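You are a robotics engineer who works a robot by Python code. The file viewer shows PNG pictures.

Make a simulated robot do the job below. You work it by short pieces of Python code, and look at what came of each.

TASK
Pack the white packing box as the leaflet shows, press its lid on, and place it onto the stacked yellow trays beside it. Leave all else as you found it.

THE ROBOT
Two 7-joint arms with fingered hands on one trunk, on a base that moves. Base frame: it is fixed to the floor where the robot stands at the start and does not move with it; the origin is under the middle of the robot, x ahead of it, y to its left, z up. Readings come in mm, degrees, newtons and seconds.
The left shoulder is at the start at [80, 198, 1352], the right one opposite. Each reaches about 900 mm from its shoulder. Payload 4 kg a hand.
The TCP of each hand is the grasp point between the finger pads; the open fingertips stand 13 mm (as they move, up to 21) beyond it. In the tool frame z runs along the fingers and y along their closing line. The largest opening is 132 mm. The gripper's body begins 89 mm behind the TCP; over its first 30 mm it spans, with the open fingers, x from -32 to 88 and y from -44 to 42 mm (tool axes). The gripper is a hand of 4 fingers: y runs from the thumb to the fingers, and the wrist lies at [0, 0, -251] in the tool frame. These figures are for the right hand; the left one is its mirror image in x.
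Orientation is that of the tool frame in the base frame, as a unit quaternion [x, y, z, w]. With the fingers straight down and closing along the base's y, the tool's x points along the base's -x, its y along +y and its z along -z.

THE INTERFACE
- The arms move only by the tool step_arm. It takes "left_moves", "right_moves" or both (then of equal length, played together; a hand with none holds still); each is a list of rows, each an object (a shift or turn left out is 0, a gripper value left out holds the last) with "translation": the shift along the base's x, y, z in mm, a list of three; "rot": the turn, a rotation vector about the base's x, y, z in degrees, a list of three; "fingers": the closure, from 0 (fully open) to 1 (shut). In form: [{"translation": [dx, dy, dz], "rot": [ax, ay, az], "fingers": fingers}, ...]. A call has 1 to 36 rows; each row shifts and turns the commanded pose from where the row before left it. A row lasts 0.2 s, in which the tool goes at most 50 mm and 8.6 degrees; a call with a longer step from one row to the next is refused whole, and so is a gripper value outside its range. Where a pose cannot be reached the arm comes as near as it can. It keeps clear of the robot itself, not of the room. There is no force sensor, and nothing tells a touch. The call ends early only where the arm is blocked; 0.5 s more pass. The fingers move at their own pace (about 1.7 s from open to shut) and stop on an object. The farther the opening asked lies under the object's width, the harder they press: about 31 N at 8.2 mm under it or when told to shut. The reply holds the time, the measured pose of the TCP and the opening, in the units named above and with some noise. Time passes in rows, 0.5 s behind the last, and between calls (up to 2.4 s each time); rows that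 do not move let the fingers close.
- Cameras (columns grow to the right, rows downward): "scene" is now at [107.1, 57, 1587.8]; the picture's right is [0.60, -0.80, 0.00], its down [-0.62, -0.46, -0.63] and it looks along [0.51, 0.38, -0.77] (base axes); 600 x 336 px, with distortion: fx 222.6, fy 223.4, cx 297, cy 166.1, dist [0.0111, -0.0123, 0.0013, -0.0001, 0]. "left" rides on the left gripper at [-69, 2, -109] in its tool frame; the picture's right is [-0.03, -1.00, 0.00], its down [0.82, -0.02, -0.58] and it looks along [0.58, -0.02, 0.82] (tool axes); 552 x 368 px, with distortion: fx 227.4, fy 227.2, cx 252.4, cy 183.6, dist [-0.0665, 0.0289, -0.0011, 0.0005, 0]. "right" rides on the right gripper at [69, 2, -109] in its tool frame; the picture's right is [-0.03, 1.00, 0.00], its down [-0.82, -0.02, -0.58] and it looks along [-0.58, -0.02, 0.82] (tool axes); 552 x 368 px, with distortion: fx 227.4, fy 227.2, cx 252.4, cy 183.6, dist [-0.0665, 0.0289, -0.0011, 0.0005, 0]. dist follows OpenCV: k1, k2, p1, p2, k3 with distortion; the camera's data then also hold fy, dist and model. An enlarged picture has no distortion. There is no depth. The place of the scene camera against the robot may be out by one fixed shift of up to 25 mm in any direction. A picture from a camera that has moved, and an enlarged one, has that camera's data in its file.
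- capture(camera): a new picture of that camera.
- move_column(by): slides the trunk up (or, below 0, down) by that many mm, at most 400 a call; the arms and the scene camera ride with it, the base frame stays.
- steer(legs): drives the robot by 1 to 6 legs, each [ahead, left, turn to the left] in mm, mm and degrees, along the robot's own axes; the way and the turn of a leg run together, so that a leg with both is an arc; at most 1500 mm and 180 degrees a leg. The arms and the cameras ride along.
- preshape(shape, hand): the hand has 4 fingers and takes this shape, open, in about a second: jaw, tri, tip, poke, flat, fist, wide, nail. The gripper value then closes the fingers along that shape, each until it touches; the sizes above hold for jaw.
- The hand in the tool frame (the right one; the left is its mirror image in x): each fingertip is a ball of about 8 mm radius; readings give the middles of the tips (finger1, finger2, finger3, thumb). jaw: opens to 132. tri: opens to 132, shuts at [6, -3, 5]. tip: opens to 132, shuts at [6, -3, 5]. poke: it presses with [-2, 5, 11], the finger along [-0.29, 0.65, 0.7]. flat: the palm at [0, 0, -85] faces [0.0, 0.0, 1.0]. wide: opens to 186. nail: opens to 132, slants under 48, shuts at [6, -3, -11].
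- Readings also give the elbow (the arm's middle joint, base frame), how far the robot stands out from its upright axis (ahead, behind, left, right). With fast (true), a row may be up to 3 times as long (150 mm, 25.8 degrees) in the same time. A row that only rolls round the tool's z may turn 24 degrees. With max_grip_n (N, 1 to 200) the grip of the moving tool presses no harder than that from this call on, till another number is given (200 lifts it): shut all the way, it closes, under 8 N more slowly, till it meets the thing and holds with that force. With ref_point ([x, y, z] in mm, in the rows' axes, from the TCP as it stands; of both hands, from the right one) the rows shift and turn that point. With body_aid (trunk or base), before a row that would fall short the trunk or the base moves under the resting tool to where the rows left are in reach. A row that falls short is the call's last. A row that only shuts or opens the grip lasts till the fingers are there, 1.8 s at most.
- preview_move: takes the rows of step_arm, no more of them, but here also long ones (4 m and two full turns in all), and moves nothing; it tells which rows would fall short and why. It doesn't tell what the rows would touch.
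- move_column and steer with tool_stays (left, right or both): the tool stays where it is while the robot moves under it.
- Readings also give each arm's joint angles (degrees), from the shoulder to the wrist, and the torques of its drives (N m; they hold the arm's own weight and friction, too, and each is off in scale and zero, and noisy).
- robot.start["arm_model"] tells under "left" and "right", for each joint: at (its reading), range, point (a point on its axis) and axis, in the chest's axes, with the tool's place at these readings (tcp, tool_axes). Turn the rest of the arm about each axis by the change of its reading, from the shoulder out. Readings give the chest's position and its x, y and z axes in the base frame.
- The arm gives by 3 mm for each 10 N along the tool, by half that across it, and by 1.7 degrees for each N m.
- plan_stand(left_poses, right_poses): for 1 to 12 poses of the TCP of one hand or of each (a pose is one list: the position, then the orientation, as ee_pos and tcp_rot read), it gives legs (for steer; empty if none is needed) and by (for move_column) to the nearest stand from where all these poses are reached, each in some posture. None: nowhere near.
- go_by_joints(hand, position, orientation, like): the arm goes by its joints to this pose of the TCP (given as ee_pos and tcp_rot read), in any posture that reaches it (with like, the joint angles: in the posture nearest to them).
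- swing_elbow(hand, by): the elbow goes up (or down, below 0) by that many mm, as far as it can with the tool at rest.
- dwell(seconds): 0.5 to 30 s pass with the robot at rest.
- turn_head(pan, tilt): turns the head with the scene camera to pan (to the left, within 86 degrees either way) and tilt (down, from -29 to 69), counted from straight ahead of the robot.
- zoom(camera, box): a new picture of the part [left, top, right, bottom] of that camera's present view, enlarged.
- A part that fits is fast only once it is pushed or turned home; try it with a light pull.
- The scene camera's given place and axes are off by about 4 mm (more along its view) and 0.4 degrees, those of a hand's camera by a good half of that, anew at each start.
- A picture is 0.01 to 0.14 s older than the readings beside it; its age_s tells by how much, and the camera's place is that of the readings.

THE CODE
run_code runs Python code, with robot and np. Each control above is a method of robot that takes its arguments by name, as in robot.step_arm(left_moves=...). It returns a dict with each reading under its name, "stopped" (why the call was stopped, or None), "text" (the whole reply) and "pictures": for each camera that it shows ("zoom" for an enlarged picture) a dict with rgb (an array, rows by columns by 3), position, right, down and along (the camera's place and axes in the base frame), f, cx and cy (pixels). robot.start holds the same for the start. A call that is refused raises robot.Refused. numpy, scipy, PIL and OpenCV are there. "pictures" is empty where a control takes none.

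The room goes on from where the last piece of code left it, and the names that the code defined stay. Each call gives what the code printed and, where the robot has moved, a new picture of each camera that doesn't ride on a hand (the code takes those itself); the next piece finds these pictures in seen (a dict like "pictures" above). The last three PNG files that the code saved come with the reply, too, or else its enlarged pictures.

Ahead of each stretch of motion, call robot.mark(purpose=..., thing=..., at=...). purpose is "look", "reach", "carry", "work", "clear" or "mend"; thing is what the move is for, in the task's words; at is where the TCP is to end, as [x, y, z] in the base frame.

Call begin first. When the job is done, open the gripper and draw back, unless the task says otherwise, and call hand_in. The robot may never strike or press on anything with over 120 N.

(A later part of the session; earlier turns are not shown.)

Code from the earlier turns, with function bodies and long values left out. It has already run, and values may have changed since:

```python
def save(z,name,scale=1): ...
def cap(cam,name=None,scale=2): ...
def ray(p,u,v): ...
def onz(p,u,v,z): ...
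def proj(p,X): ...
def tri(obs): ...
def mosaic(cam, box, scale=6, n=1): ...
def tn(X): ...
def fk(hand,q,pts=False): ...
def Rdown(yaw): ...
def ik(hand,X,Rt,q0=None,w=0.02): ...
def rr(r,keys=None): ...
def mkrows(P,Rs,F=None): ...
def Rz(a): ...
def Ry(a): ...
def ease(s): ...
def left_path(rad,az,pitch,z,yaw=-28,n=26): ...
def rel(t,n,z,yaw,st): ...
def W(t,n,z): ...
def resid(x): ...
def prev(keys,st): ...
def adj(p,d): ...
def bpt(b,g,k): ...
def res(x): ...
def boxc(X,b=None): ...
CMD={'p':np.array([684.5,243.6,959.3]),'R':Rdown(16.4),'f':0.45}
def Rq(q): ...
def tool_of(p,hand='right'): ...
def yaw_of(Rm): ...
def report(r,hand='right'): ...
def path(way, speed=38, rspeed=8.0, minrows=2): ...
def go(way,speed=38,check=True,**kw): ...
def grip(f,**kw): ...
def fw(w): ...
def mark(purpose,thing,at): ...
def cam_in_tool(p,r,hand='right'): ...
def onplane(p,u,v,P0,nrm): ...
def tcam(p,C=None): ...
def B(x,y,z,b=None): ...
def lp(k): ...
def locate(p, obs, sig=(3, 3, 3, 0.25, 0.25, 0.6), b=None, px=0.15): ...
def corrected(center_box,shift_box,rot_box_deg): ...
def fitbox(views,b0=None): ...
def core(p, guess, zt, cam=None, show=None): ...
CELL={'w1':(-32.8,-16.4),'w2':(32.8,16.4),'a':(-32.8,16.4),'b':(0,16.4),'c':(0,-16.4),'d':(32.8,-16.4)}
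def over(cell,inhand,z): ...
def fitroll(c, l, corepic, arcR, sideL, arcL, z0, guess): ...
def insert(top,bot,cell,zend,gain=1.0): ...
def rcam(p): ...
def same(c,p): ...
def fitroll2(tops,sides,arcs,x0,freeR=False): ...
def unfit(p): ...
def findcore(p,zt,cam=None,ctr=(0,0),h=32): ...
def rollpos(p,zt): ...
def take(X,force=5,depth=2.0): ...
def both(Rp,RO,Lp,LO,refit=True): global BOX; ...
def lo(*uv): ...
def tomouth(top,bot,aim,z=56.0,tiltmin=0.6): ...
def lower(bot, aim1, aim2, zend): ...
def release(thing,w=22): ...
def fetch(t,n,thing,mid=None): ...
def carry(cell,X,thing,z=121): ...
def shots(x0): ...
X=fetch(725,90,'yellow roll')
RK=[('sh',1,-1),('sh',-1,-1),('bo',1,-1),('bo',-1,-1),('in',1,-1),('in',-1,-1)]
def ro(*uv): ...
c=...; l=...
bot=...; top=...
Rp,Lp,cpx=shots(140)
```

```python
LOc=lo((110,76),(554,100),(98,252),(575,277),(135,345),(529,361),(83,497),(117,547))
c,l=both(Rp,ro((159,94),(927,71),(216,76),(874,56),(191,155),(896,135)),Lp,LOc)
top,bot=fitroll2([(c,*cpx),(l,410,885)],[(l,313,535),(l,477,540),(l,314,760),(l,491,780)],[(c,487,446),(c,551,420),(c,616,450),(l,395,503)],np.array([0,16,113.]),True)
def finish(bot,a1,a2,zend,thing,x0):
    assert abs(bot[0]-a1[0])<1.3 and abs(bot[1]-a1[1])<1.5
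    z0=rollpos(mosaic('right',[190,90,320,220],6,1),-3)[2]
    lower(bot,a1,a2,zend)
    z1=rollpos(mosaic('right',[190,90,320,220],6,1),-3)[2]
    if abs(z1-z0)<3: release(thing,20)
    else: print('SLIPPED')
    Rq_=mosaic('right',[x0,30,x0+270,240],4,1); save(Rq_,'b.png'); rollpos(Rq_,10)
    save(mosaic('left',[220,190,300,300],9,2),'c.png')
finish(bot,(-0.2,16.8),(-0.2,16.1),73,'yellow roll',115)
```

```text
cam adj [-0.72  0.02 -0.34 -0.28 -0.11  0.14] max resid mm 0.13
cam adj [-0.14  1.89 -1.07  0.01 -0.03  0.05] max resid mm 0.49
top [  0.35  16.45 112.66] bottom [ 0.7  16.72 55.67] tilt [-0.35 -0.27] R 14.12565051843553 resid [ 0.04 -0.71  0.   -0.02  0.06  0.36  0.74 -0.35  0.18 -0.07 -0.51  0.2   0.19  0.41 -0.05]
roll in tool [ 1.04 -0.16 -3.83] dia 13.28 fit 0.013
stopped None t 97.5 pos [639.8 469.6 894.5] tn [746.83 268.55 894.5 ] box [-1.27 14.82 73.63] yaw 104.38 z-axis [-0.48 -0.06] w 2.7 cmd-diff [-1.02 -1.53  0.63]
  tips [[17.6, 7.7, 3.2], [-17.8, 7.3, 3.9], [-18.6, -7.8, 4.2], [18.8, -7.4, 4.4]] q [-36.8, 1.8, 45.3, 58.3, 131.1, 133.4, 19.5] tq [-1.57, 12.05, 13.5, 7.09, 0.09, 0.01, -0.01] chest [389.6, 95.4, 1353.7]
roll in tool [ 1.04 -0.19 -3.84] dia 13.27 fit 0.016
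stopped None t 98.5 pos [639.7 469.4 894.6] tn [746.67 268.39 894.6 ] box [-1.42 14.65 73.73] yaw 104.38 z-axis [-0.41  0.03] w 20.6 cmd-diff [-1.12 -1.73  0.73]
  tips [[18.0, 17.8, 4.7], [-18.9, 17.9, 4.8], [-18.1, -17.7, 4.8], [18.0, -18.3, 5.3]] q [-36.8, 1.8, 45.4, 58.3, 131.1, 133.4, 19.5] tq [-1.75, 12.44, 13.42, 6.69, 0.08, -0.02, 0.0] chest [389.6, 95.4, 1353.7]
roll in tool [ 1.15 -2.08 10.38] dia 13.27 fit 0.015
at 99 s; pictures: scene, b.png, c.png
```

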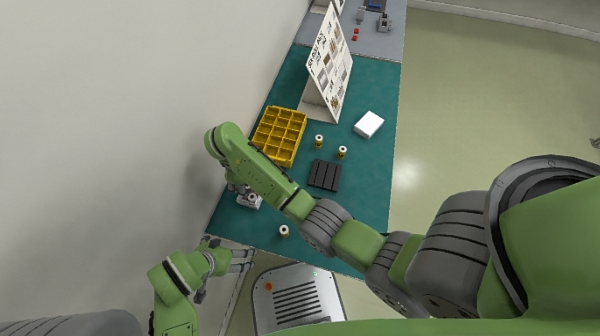

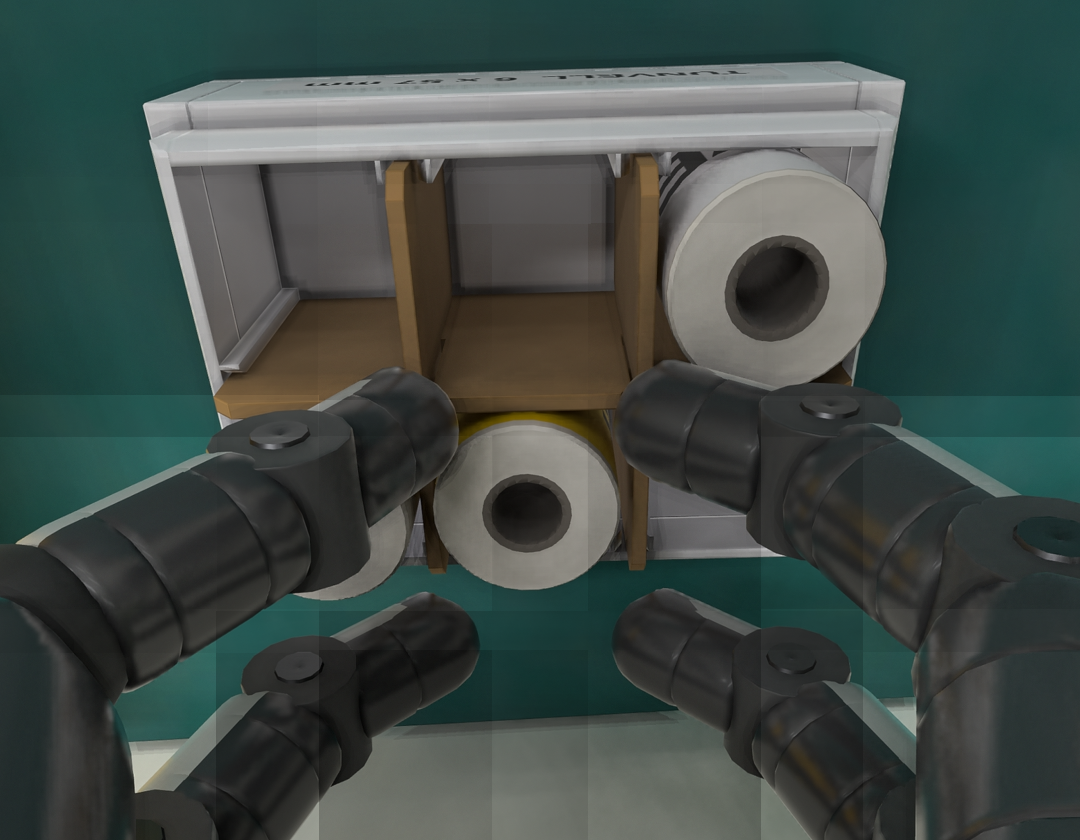

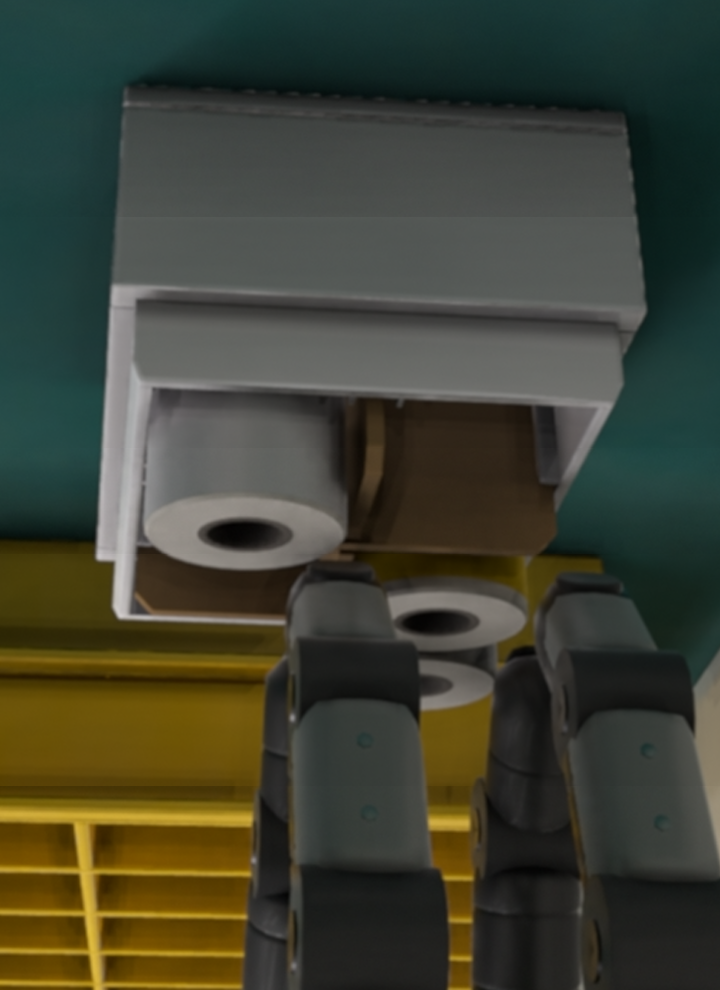

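```python
OFF=np.array([1.0,0.0,0])
X=fetch(642,101.5,'yellow roll')
carry('a',X,'yellow roll')
Rp,Lp,cpx=shots(110)
```

```text
stopped None t 101.1 pos [586.8 280.1 899.3] tn [642.19 101.91 899.3 ] box [-100.24 -155.25   78.43] yaw 104.38 z-axis [-0.41  0.03] w 39.3 cmd-diff [ 0.07  0.44 -0.7 ]
  tips [[17.5, 27.8, 5.0], [-18.2, 28.0, 4.5], [-18.1, -28.0, 5.8], [18.4, -27.6, 5.4]] q [-43.4, -44.1, 60.0, 93.7, 125.4, 141.3, 20.5] tq [-1.56, 3.37, 10.71, 6.92, 0.03, 0.0, -0.07] chest [388.7, 94.5, 1354.4]
roll in tool [ 0.6  -0.1  20.37] dia 13.28 fit 0.011
stopped None t 102.4 pos [586.2 278.4 876.8] tn [641.13 100.45 876.8 ] box [-101.25 -156.75   55.93] yaw 104.38 z-axis [-0.41  0.03] w 39.3 cmd-diff [-0.78 -0.7  -0.33]
  tips [[17.5, 27.8, 5.0], [-18.2, 28.0, 4.5], [-18.1, -28.0, 5.8], [18.4, -27.6, 5.4]] q [-43.5, -41.8, 54.5, 94.4, 129.2, 136.1, 24.4] tq [-1.34, 3.4, 10.33, 6.88, 0.09, -0.04, -0.01] chest [388.7, 94.7, 1354.4]
roll in tool [-0.49 -0.56 -2.16] dia 13.27 fit 0.017
stopped None t 104.1 pos [586.2 278.7 876.8] tn [641.22 100.73 876.8 ] box [-101.18 -156.46   55.93] yaw 104.38 z-axis [-0.41  0.03] w 2.2 cmd-diff [-0.78 -0.4  -0.33]
  tips [[18.0, 12.3, 6.0], [-17.3, 8.9, 6.0], [-17.9, -9.9, 5.4], [18.7, -9.8, 6.4]] q [-43.5, -41.8, 54.5, 94.3, 129.2, 136.1, 24.3] tq [-1.87, 3.05, 10.52, 7.23, 0.06, -0.03, 0.02] chest [388.7, 94.7, 1354.4]
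roll in tool [ 1.07  0.13 -2.62] dia 13.27 fit 0.025
stopped None t 106.8 pos [609.9 464.4 941.2] tn [716.68 272.05 941.2 ] box [-31.52  17.31 120.33] yaw 104.38 z-axis [-0.48 -0.06] w 0.0 cmd-diff [ 0.19 -0.12 -0.67]
  tips [[17.9, 8.2, 5.5], [-17.7, 6.2, 5.6], [-17.4, -6.9, 5.1], [18.7, -6.6, 4.9]] q [-40.5, -2.1, 55.8, 57.5, 123.1, 144.4, 15.3] tq [-1.89, 11.61, 14.0, 7.15, 0.01, -0.01, 0.04] chest [389.8, 95.4, 1354.0]
roll in tool [ 0.91  0.17 -2.84] dia 13.27 fit 0.015
core px [[701.2  702.58]]
at 107 s; pictures: scene, a.png, b.png, c.png
```

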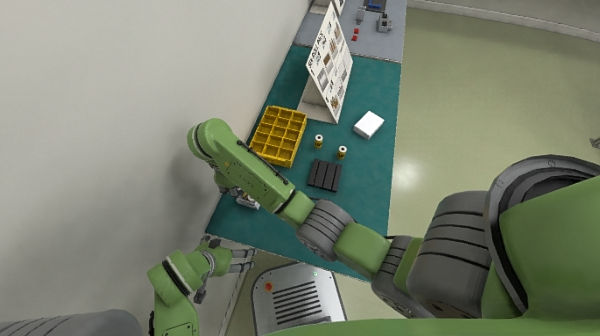

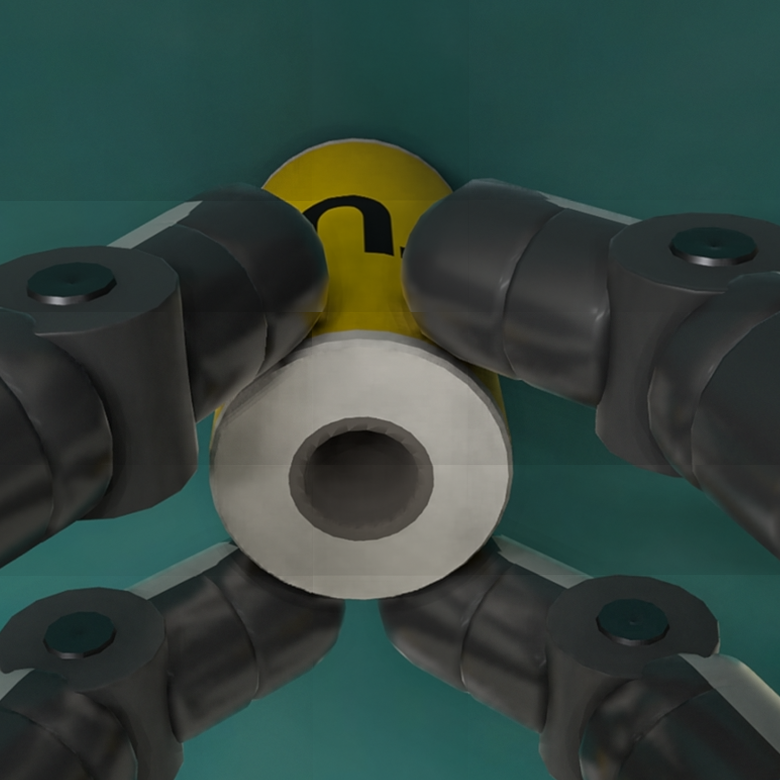

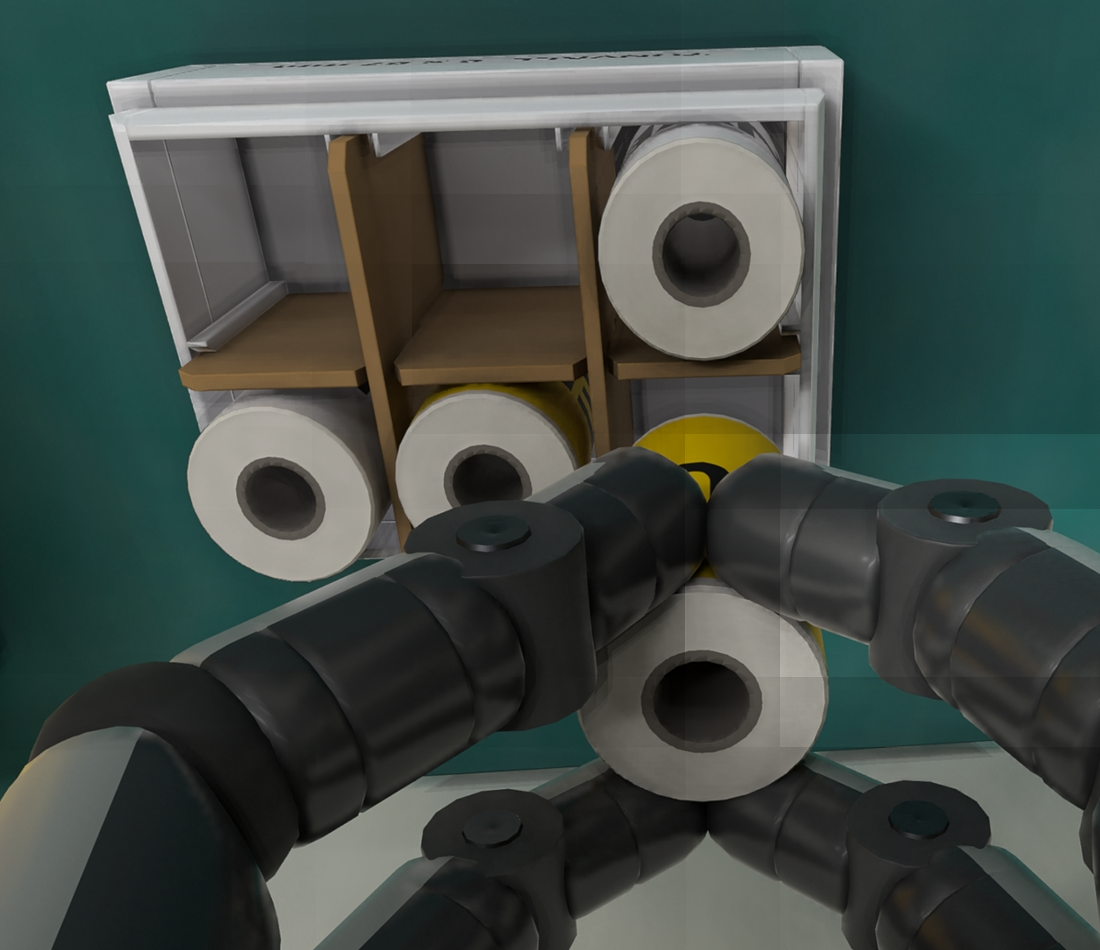

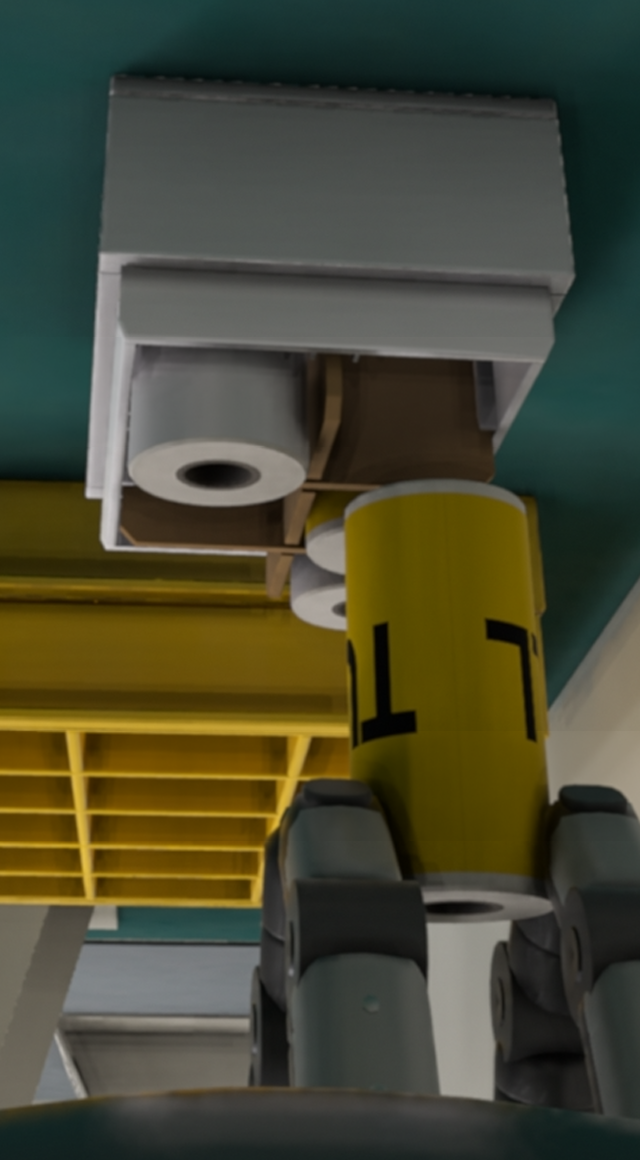

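```python
c,l=both(Rp,ro((106,82),(843,60),(186,66),(823,45),(131,140),(805,120)),Lp,LOc)
arcR=[(640,440),(706,413),(772,441)]
top,bot=fitroll2([(c,*cpx),(l,463,907)],[(l,344,520),(l,526,520),(l,351,770),(l,549,790)],[(c,*a) for a in arcR]+[(l,437,479)],np.array([-33,16,122.]),True)
print('div tops',[onz(c,u,v,54.3) for u,v in [(578,170),(602,440),(700,369),(490,375)]])
aim=np.array([-33.3,16.9]); aim_=bot[:2]+(aim-bot[:2])*0.85
r=tomouth(top,bot,aim_,z=56.6,tiltmin=0.9)
Rp,Lp,cpx=shots(110)
```

```text
cam adj [ 1.71 -0.89  0.41 -0.12  0.38  0.12] max resid mm 0.31
cam adj [-0.15  1.89 -1.07  0.01 -0.02  0.05] max resid mm 0.49
top [-31.27  18.37 120.38] bottom [-32.14  17.6   63.39] tilt [0.87 0.77] R 14.173077198349487 resid [ 0.05 -0.76 -0.04 -0.03  0.16 -0.1   0.87 -0.25 -0.03 -0.11 -0.16  0.19  0.12  0.47 -0.23]
div tops [array([-16.09, -27.25,  54.3 ]), array([-16.3 ,  10.43,  54.3 ]), array([-31.95,   0.  ,  54.3 ]), array([-0.23, -0.04, 54.3 ])]
stopped None t 107.7 pos [607.6 461.8 933.6] tn [713.74 270.22 933.6 ] box [-34.4   15.37 112.73] yaw 104.38 z-axis [0.54 0.89] w 0.0 cmd-diff [-0.65 -0.92 -1.48]
  tips [[17.9, 8.2, 5.5], [-17.7, 6.2, 5.6], [-17.4, -6.9, 5.1], [18.7, -6.6, 4.9]] q [-41.2, -3.3, 54.6, 59.8, 123.7, 142.3, 17.3] tq [-1.97, 11.47, 13.33, 7.02, -0.07, -0.05, 0.07] chest [389.8, 95.2, 1354.0]
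roll in tool [ 0.88  0.17 -2.79] dia 13.27 fit 0.015
core px [[701.21 702.55]]
at 108 s; pictures: scene, b.png, c.png
```

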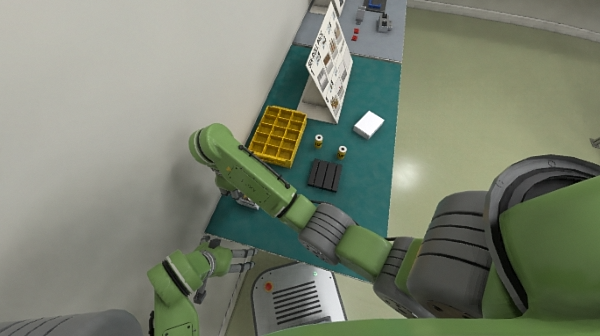

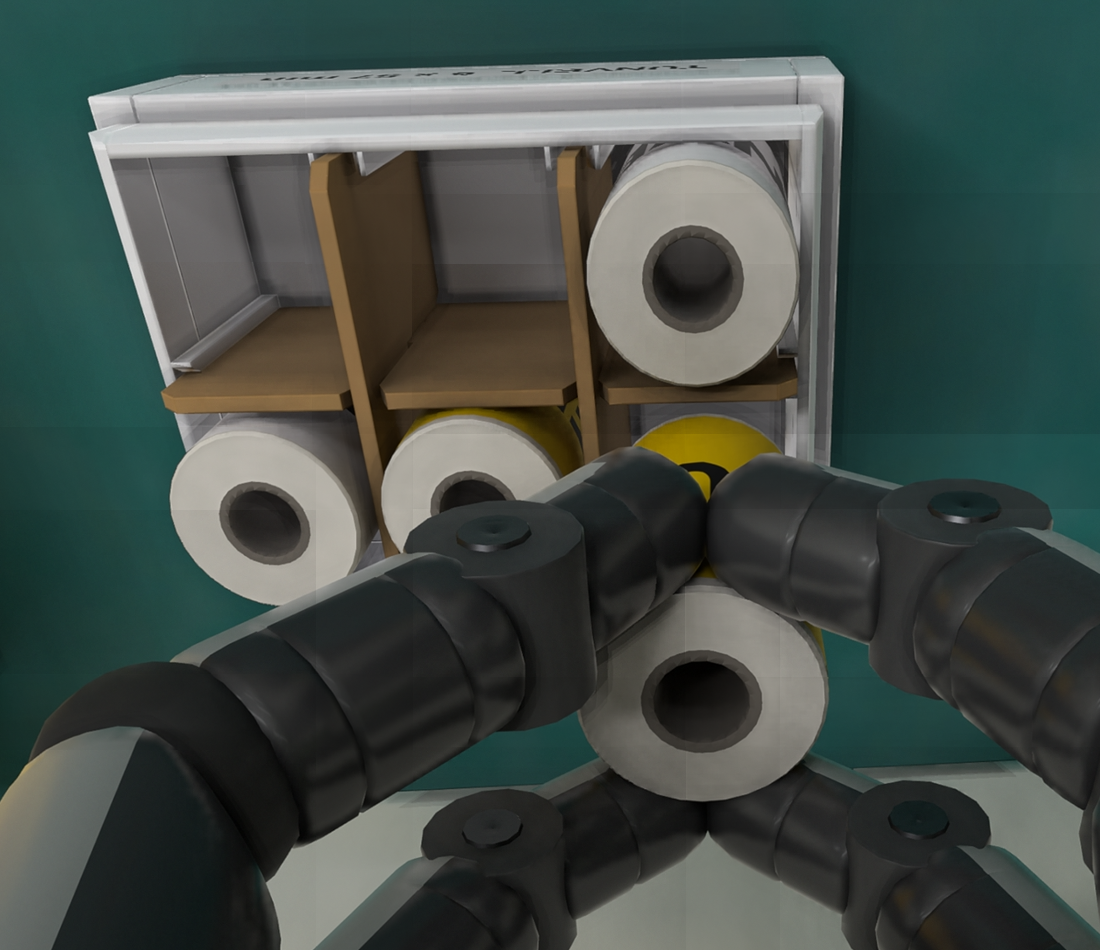

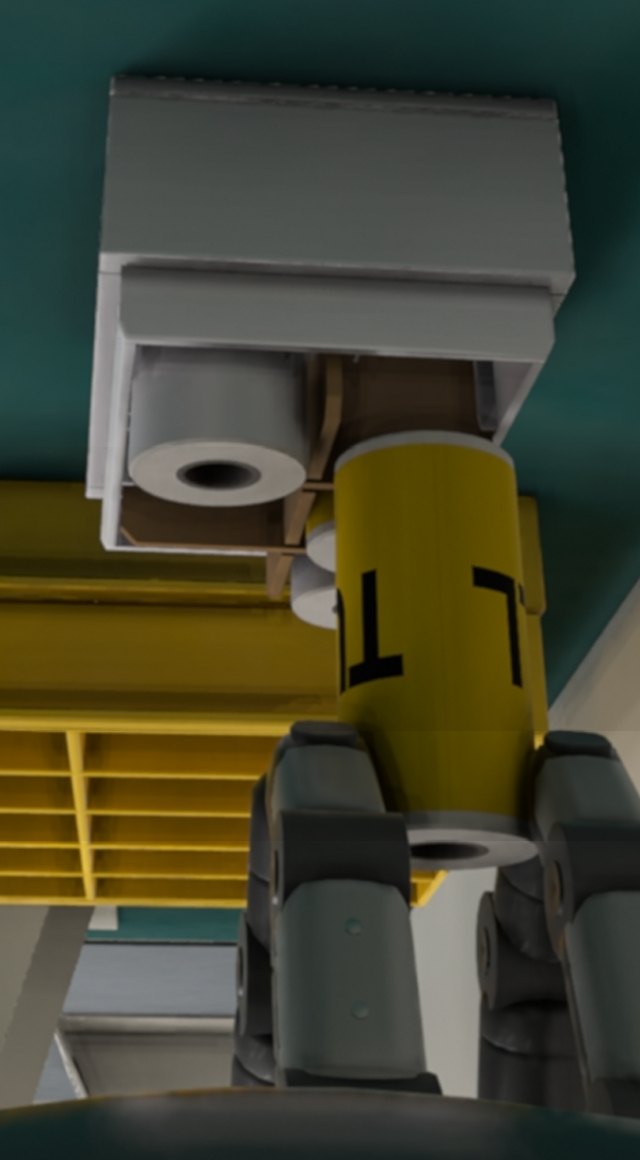

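```python
c,l=both(Rp,ro((88,97),(844,74),(175,77),(825,57),(111,160),(802,138)),Lp,LOc)
top,bot=fitroll2([(c,*cpx),(l,447,852)],[(l,334,472),(l,516,475),(l,339,715),(l,535,735)],[(c,*a) for a in arcR]+[(l,427,431)],np.array([-33,16,113.]),True)
finish(bot,(-33.2,16.8),(-32.4,16.1),76,'yellow roll',70)
```

```text
cam adj [ 2.56 -0.75  0.06 -0.3   0.52  0.05] max resid mm 0.27
cam adj [-0.1   2.06 -1.07  0.   -0.02  0.06] max resid mm 0.49
top [-33.29  16.24 113.66] bottom [-33.27  16.21  56.66] tilt [-0.02  0.03] R 14.307198718434226 resid [ 0.09 -0.53 -0.03 -0.04  0.16 -0.27  0.62 -0.21 -0.01 -0.17  0.04  0.24  0.12  0.29 -0.26]
roll in tool [ 0.84  0.18 -2.7 ] dia 13.27 fit 0.018
stopped None t 109.9 pos [607.8 462.4 897. ] tn [714.1  270.73 897.  ] box [-34.05  15.9   76.13] yaw 104.38 z-axis [0.54 0.89] w 0.0 cmd-diff [-1.32 -0.44  0.13]
  tips [[17.9, 8.2, 5.5], [-17.7, 6.2, 5.6], [-17.4, -6.9, 5.1], [18.7, -6.6, 4.9]] q [-41.1, -1.7, 46.9, 61.6, 129.5, 134.3, 23.0] tq [-1.9, 11.51, 13.87, 7.33, 0.03, 0.02, -0.04] chest [389.8, 95.3, 1354.0]
roll in tool [ 0.85  0.16 -2.72] dia 13.26 fit 0.019
stopped None t 111.1 pos [608.2 462.4 896.5] tn [714.48 270.62 896.5 ] box [-33.67  15.8   75.63] yaw 104.38 z-axis [0.54 0.89] w 21.3 cmd-diff [-0.92 -0.44 -0.37]
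  tips [[17.8, 19.2, 5.7], [-18.1, 17.5, 5.4], [-18.6, -19.1, 5.5], [18.6, -18.5, 5.3]] q [-41.1, -1.7, 46.8, 61.7, 129.6, 134.2, 23.1] tq [-1.85, 11.95, 13.42, 7.02, 0.07, 0.0, 0.0] chest [389.8, 95.3, 1354.0]
roll in tool [ 0.42  0.57 12.93] dia 13.28 fit 0.014
at 111 s; pictures: scene, b.png, c.png
```

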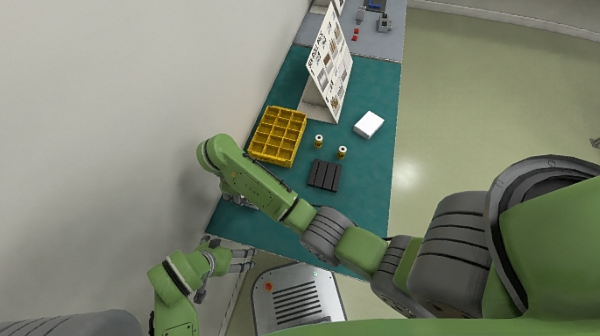

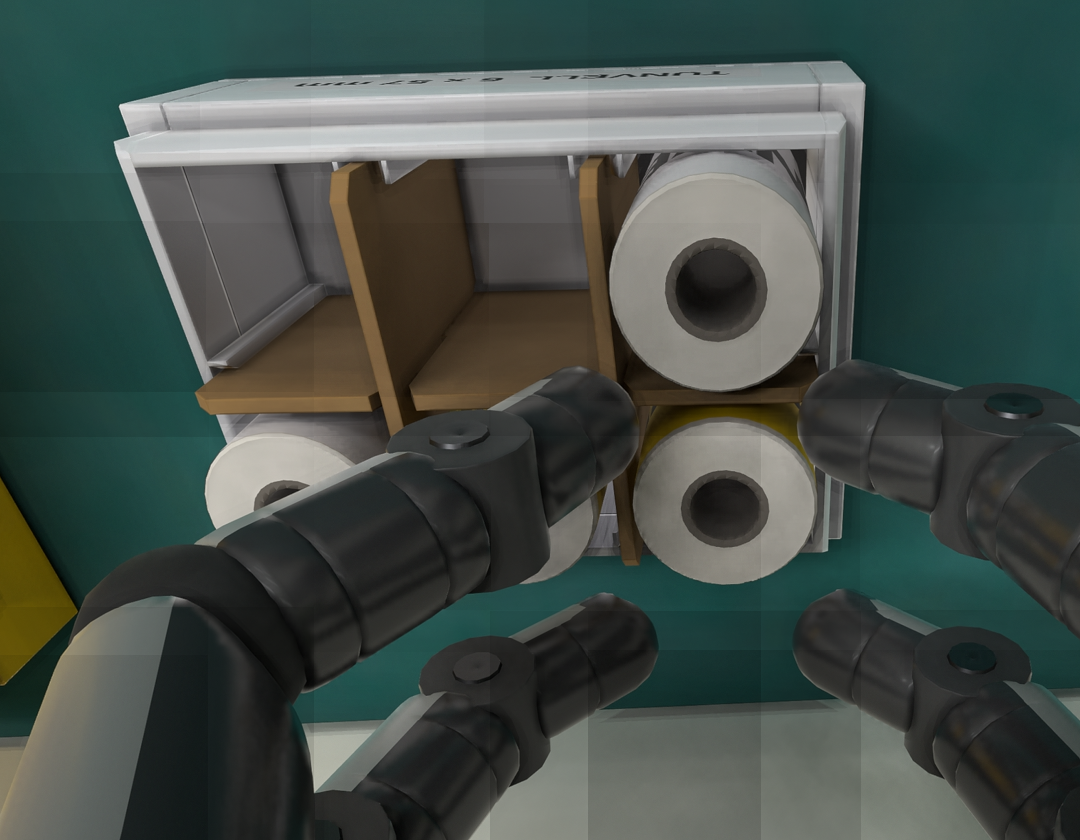

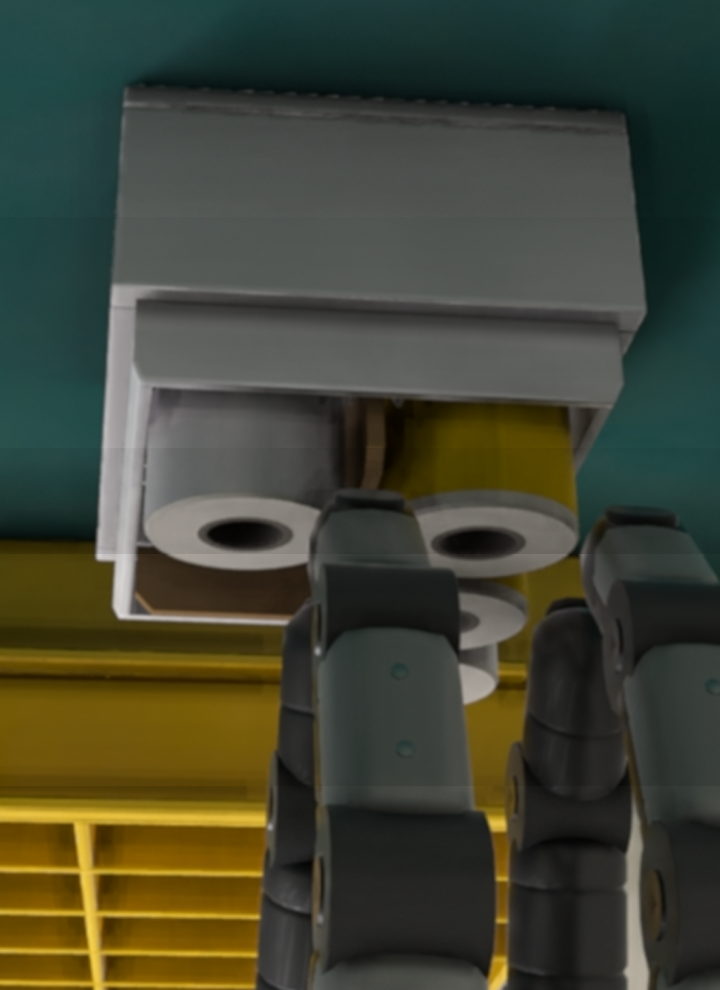

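```python
def carry(cell,X,thing,z=121):
    tgt,Rm=over(CELL[cell],X[:2],z); mark('carry',thing,tgt+[0,0,-46]); p0=CMD['p'].copy(); d=tgt-p0; d[2]=0; u=d/np.linalg.norm(d)
    go([(p0+[0,0,28],None,None),(p0+u*45+[0,0,82],None,None),(tgt-u*50+[0,0,16],Rm,None),(tgt,Rm,None)],speed=32)
X=fetch(1008,76,'yellow roll')
OFF=np.array([1.6,-0.8,0])
carry('d',X,'yellow roll')
Rp,Lp,cpx=shots(170)
```

```text
stopped None t 114.9 pos [945.3 358.6 899.3] tn [1008.22   75.35  899.3 ] box [ 266.47 -169.48   78.43] yaw 104.38 z-axis [-0.27  0.21] w 40.4 cmd-diff [ 0.39 -0.56 -0.7 ]
  tips [[18.1, 28.6, 4.6], [-18.3, 28.4, 5.3], [-17.1, -28.4, 4.9], [19.9, -27.6, 5.1]] q [2.8, 9.7, 46.6, 45.2, 135.2, 126.8, -15.7] tq [-2.04, 14.33, 14.13, 7.08, -0.02, 0.04, 0.07] chest [390.2, 95.5, 1353.6]
roll in tool [-1.91 -5.95 19.31] dia 13.27 fit 0.018
stopped None t 116.1 pos [950.  362.4 879.1] tn [1013.81   77.66  879.1 ] box [ 271.98 -166.98   58.23] yaw 104.38 z-axis [-0.27  0.21] w 40.4 cmd-diff [ 0.11 -0.02  0.91]
  tips [[18.1, 28.6, 4.6], [-18.3, 28.4, 5.3], [-17.1, -28.4, 4.9], [19.9, -27.6, 5.1]] q [2.8, 12.4, 41.8, 44.2, 138.2, 121.9, -12.8] tq [-1.59, 13.98, 14.13, 7.4, -0.02, 0.05, 0.03] chest [390.1, 95.5, 1353.6]
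roll in tool [ 0.94 -0.43 -0.77] dia 13.27 fit 0.017
stopped None t 118.2 pos [949.6 362.1 879.1] tn [1013.34   77.49  879.1 ] box [ 271.52 -167.17   58.23] yaw 104.38 z-axis [-0.2  0.3] w 4.1 cmd-diff [-0.29 -0.32  0.91]
  tips [[17.8, 8.7, 4.3], [-17.5, 7.1, 4.2], [-18.9, -8.2, 4.3], [18.3, -7.1, 4.2]] q [2.8, 12.3, 41.9, 44.3, 138.2, 122.0, -12.9] tq [-1.95, 14.48, 14.06, 7.52, 0.03, 0.05, -0.03] chest [390.0, 95.5, 1353.6]
roll in tool [ 0.41 -0.06 -1.81] dia 13.27 fit 0.019
stopped None t 121.9 pos [682.6 448.  942.8] tn [781.73 235.68 942.8 ] box [ 34.72 -16.86 121.93] yaw 104.38 z-axis [-0.2  0.3] w 3.6 cmd-diff [0.38 0.03 0.93]
  tips [[17.8, 8.7, 4.3], [-17.5, 7.1, 4.2], [-18.9, -8.2, 4.3], [18.3, -7.1, 4.2]] q [-31.1, -4.9, 59.2, 56.7, 123.3, 143.9, 6.2] tq [-1.68, 12.64, 13.98, 6.6, 0.08, 0.04, -0.03] chest [388.9, 95.3, 1353.3]
roll in tool [ 0.39 -0.28 -1.76] dia 13.27 fit 0.02
core px [[397.32 701.48]]
at 122 s; pictures: scene, a.png, b.png, c.png
```

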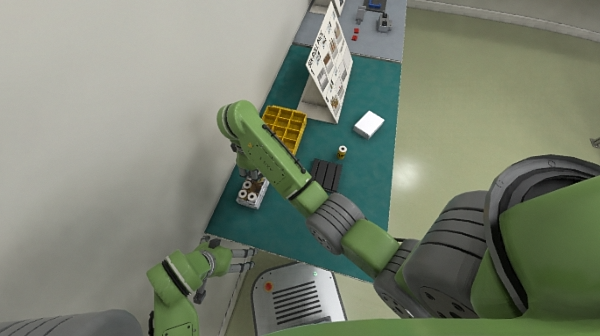

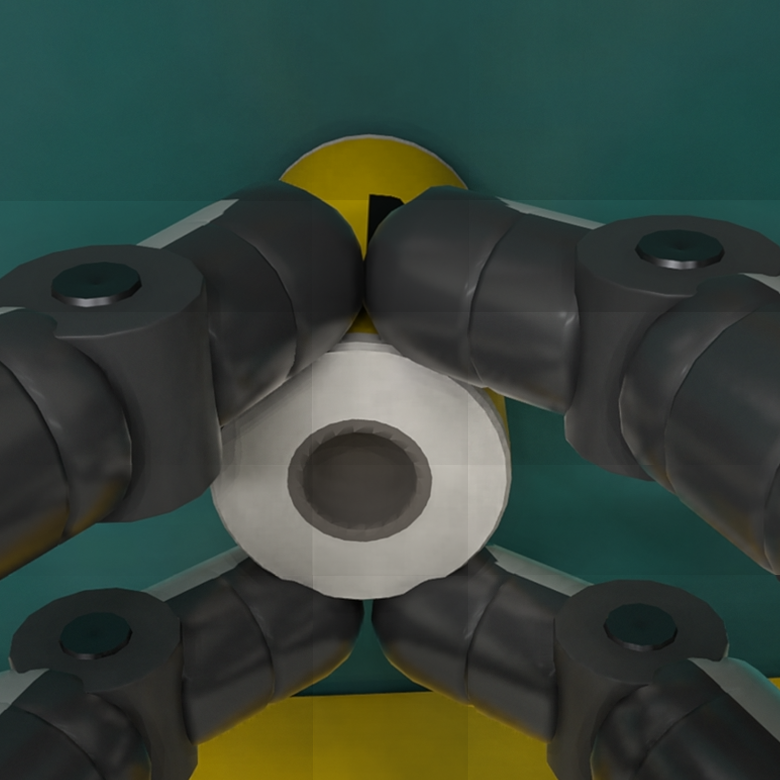

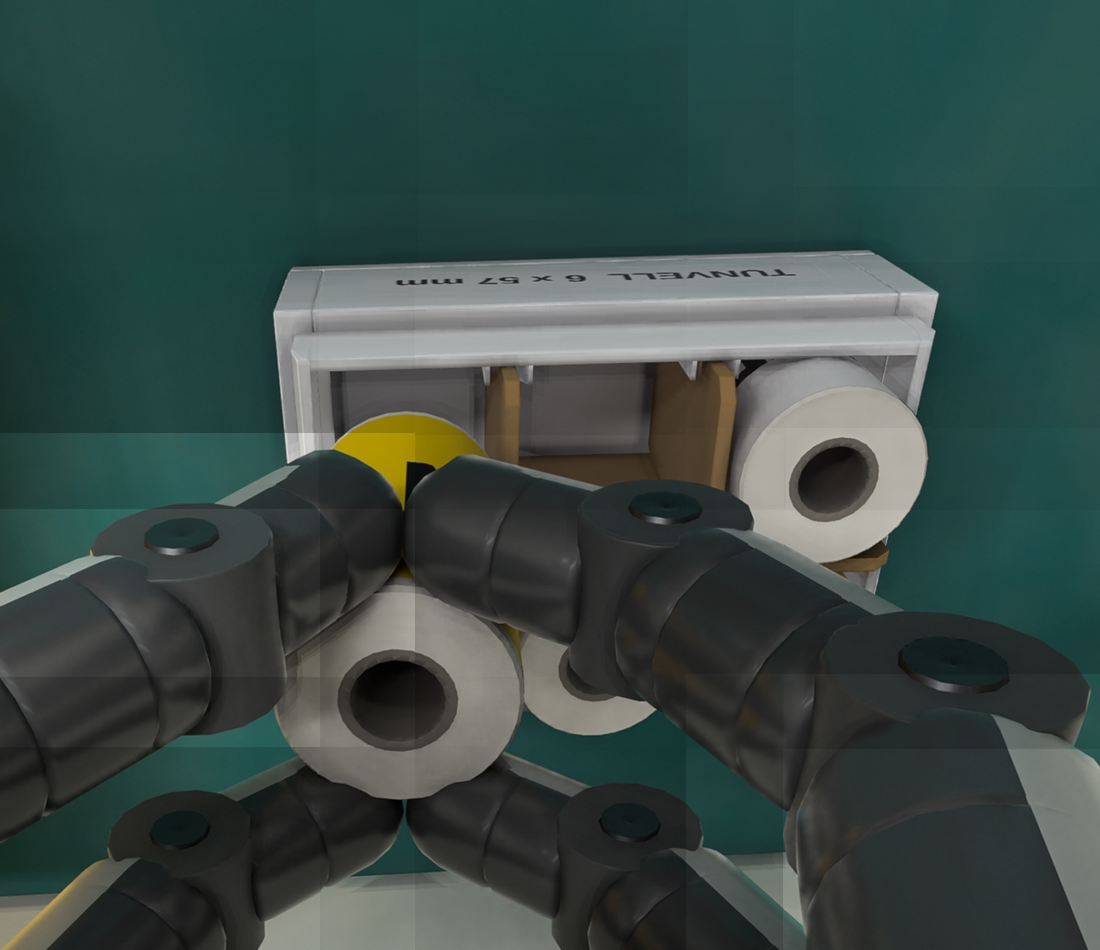

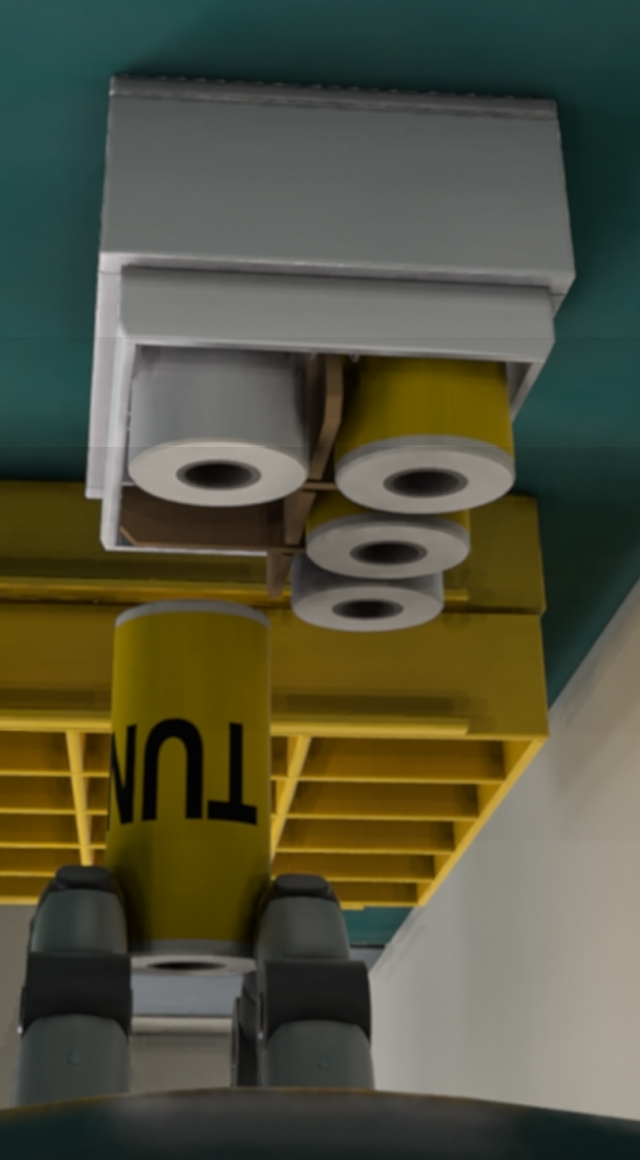

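```python
c,l=both(Rp,ro((273,311),(938,292),(290,268),(872,251),(313,371),(917,355)),Lp,LOc)
arcR=[(339,440),(409,411),(476,441)]
top,bot=fitroll2([(c,*cpx),(l,187,964)],[(l,114,630),(l,270,635),(l,106,860),(l,271,860)],[(c,*a) for a in arcR]+[(l,193,600)],np.array([33,-16,122.]),True)
print('div tops',[onz(c,u,v,54.3) for u,v in [(511,405),(511,450),(728,400)]])
aim=np.array([33.0,-16.9]); aim_=bot[:2]+(aim-bot[:2])*0.85
r=tomouth(top,bot,aim_,z=56.6,tiltmin=0.9)
Rp,Lp,cpx=shots(170)
```

```text
cam adj [-0.51 -1.47 -0.13 -0.32  0.12  0.12] max resid mm 0.37
cam adj [-0.23  2.   -1.07  0.   -0.03  0.06] max resid mm 0.49
top [ 34.18 -15.91 119.87] bottom [ 32.99 -16.47  62.88] tilt [1.19 0.57] R 14.238500328429039 resid [ 0.07 -0.03  0.07  0.04 -0.04  0.63  0.02 -0.14 -0.   -0.08 -0.35  0.31  0.16  0.07  0.05]
div tops [array([ 16.75, -28.2 ,  54.3 ]), array([ 16.58, -21.14,  54.3 ]), array([-16.46, -28.05,  54.3 ])]
stopped None t 123.0 pos [682.1 445.6 935.5] tn [780.57 233.52 935.5 ] box [ 33.63 -19.06 114.63] yaw 104.38 z-axis [0.88 0.76] w 3.6 cmd-diff [ 0.81 -1.16 -0.1 ]
  tips [[17.8, 8.7, 4.3], [-17.5, 7.1, 4.2], [-18.9, -8.2, 4.3], [18.3, -7.1, 4.2]] q [-31.6, -5.7, 58.0, 58.6, 123.7, 142.1, 7.9] tq [-1.79, 10.96, 14.12, 7.27, -0.07, 0.02, -0.02] chest [388.9, 95.3, 1353.3]
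roll in tool [ 0.39 -0.29 -1.75] dia 13.27 fit 0.018
core px [[397.25 701.51]]
at 123 s; pictures: scene, b.png, c.png
```

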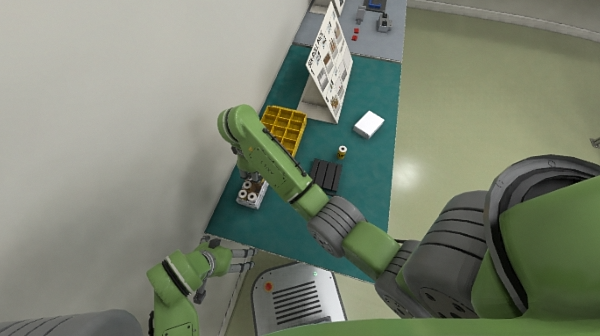

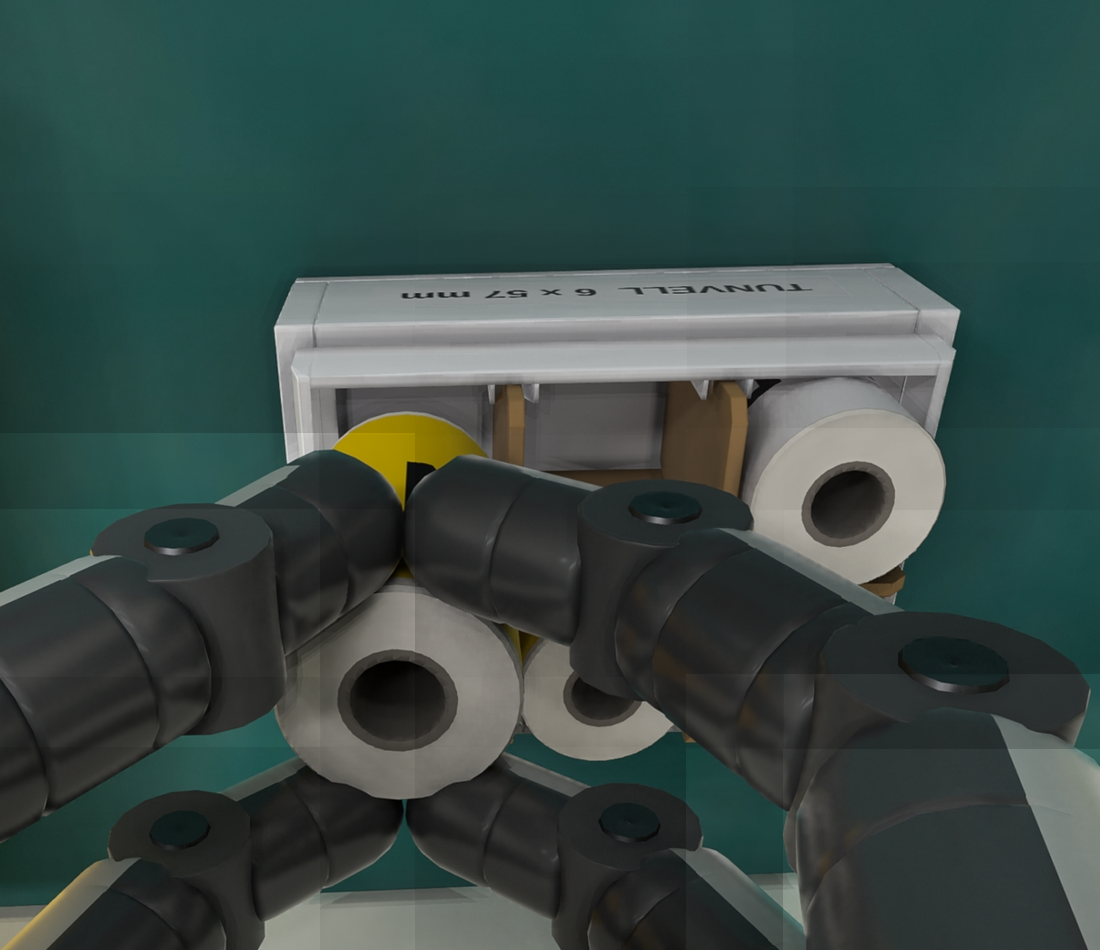

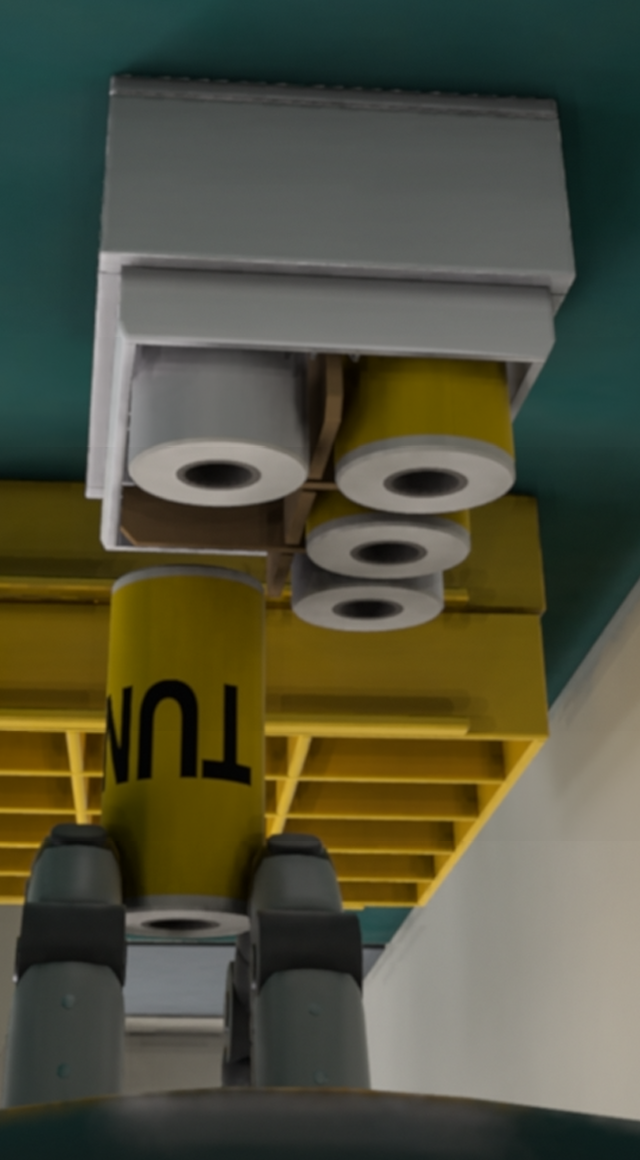

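```python
c,l=both(Rp,ro((274,327),(960,310),(296,279),(893,264),(311,389),(938,375)),Lp,LOc)
top,bot=fitroll2([(c,*cpx),(l,181,924)],[(l,111,595),(l,265,600),(l,102,820),(l,266,820)],[(c,*a) for a in arcR]+[(l,189,565)],np.array([33,-16,113.]),True)
finish(bot,(33.3,-16.9),(32.5,-16.1),76,'yellow roll',170)
```

```text
cam adj [-0.55 -0.73  0.08 -0.23 -0.06  0.04] max resid mm 0.14
cam adj [-0.22  2.   -1.06  0.   -0.03  0.05] max resid mm 0.49
top [ 32.95 -17.24 113.92] bottom [ 33.09 -17.44  56.92] tilt [-0.14  0.19] R 14.29940106594753 resid [ 0.09 -0.28  0.06  0.02 -0.01  0.41  0.1  -0.1   0.12  0.   -0.37  0.19  0.11 -0.14  0.22]
roll in tool [ 0.4  -0.28 -1.73] dia 13.27 fit 0.019
stopped None t 125.2 pos [680.3 447.2 898.2] tn [779.3  235.57 898.2 ] box [ 32.29 -17.05  77.33] yaw 104.38 z-axis [0.88 0.76] w 3.2 cmd-diff [-0.08 -0.71  1.33]
  tips [[17.8, 8.7, 4.3], [-17.5, 7.1, 4.2], [-18.9, -8.2, 4.3], [18.3, -7.1, 4.2]] q [-31.8, -4.0, 50.1, 60.6, 129.5, 134.2, 13.8] tq [-1.01, 11.3, 13.2, 7.36, 0.15, -0.07, -0.04] chest [389.0, 95.2, 1353.3]
roll in tool [ 0.43 -0.31 -1.77] dia 13.27 fit 0.017
stopped None t 126.3 pos [680.4 447.  898.2] tn [779.34 235.35 898.2 ] box [ 32.34 -17.27  77.33] yaw 104.38 z-axis [0.88 0.76] w 20.8 cmd-diff [ 0.02 -0.91  1.33]
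  tips [[18.1, 18.8, 5.0], [-18.1, 18.4, 4.9], [-17.5, -18.7, 4.9], [18.6, -18.3, 4.6]] q [-31.8, -4.1, 50.1, 60.6, 129.5, 134.2, 13.7] tq [-1.55, 11.4, 13.45, 6.93, 0.02, 0.02, 0.01] chest [388.9, 95.2, 1353.3]
roll in tool [ 0.79  0.29 13.31] dia 13.27 fit 0.022
at 126 s; pictures: scene, b.png, c.png
```

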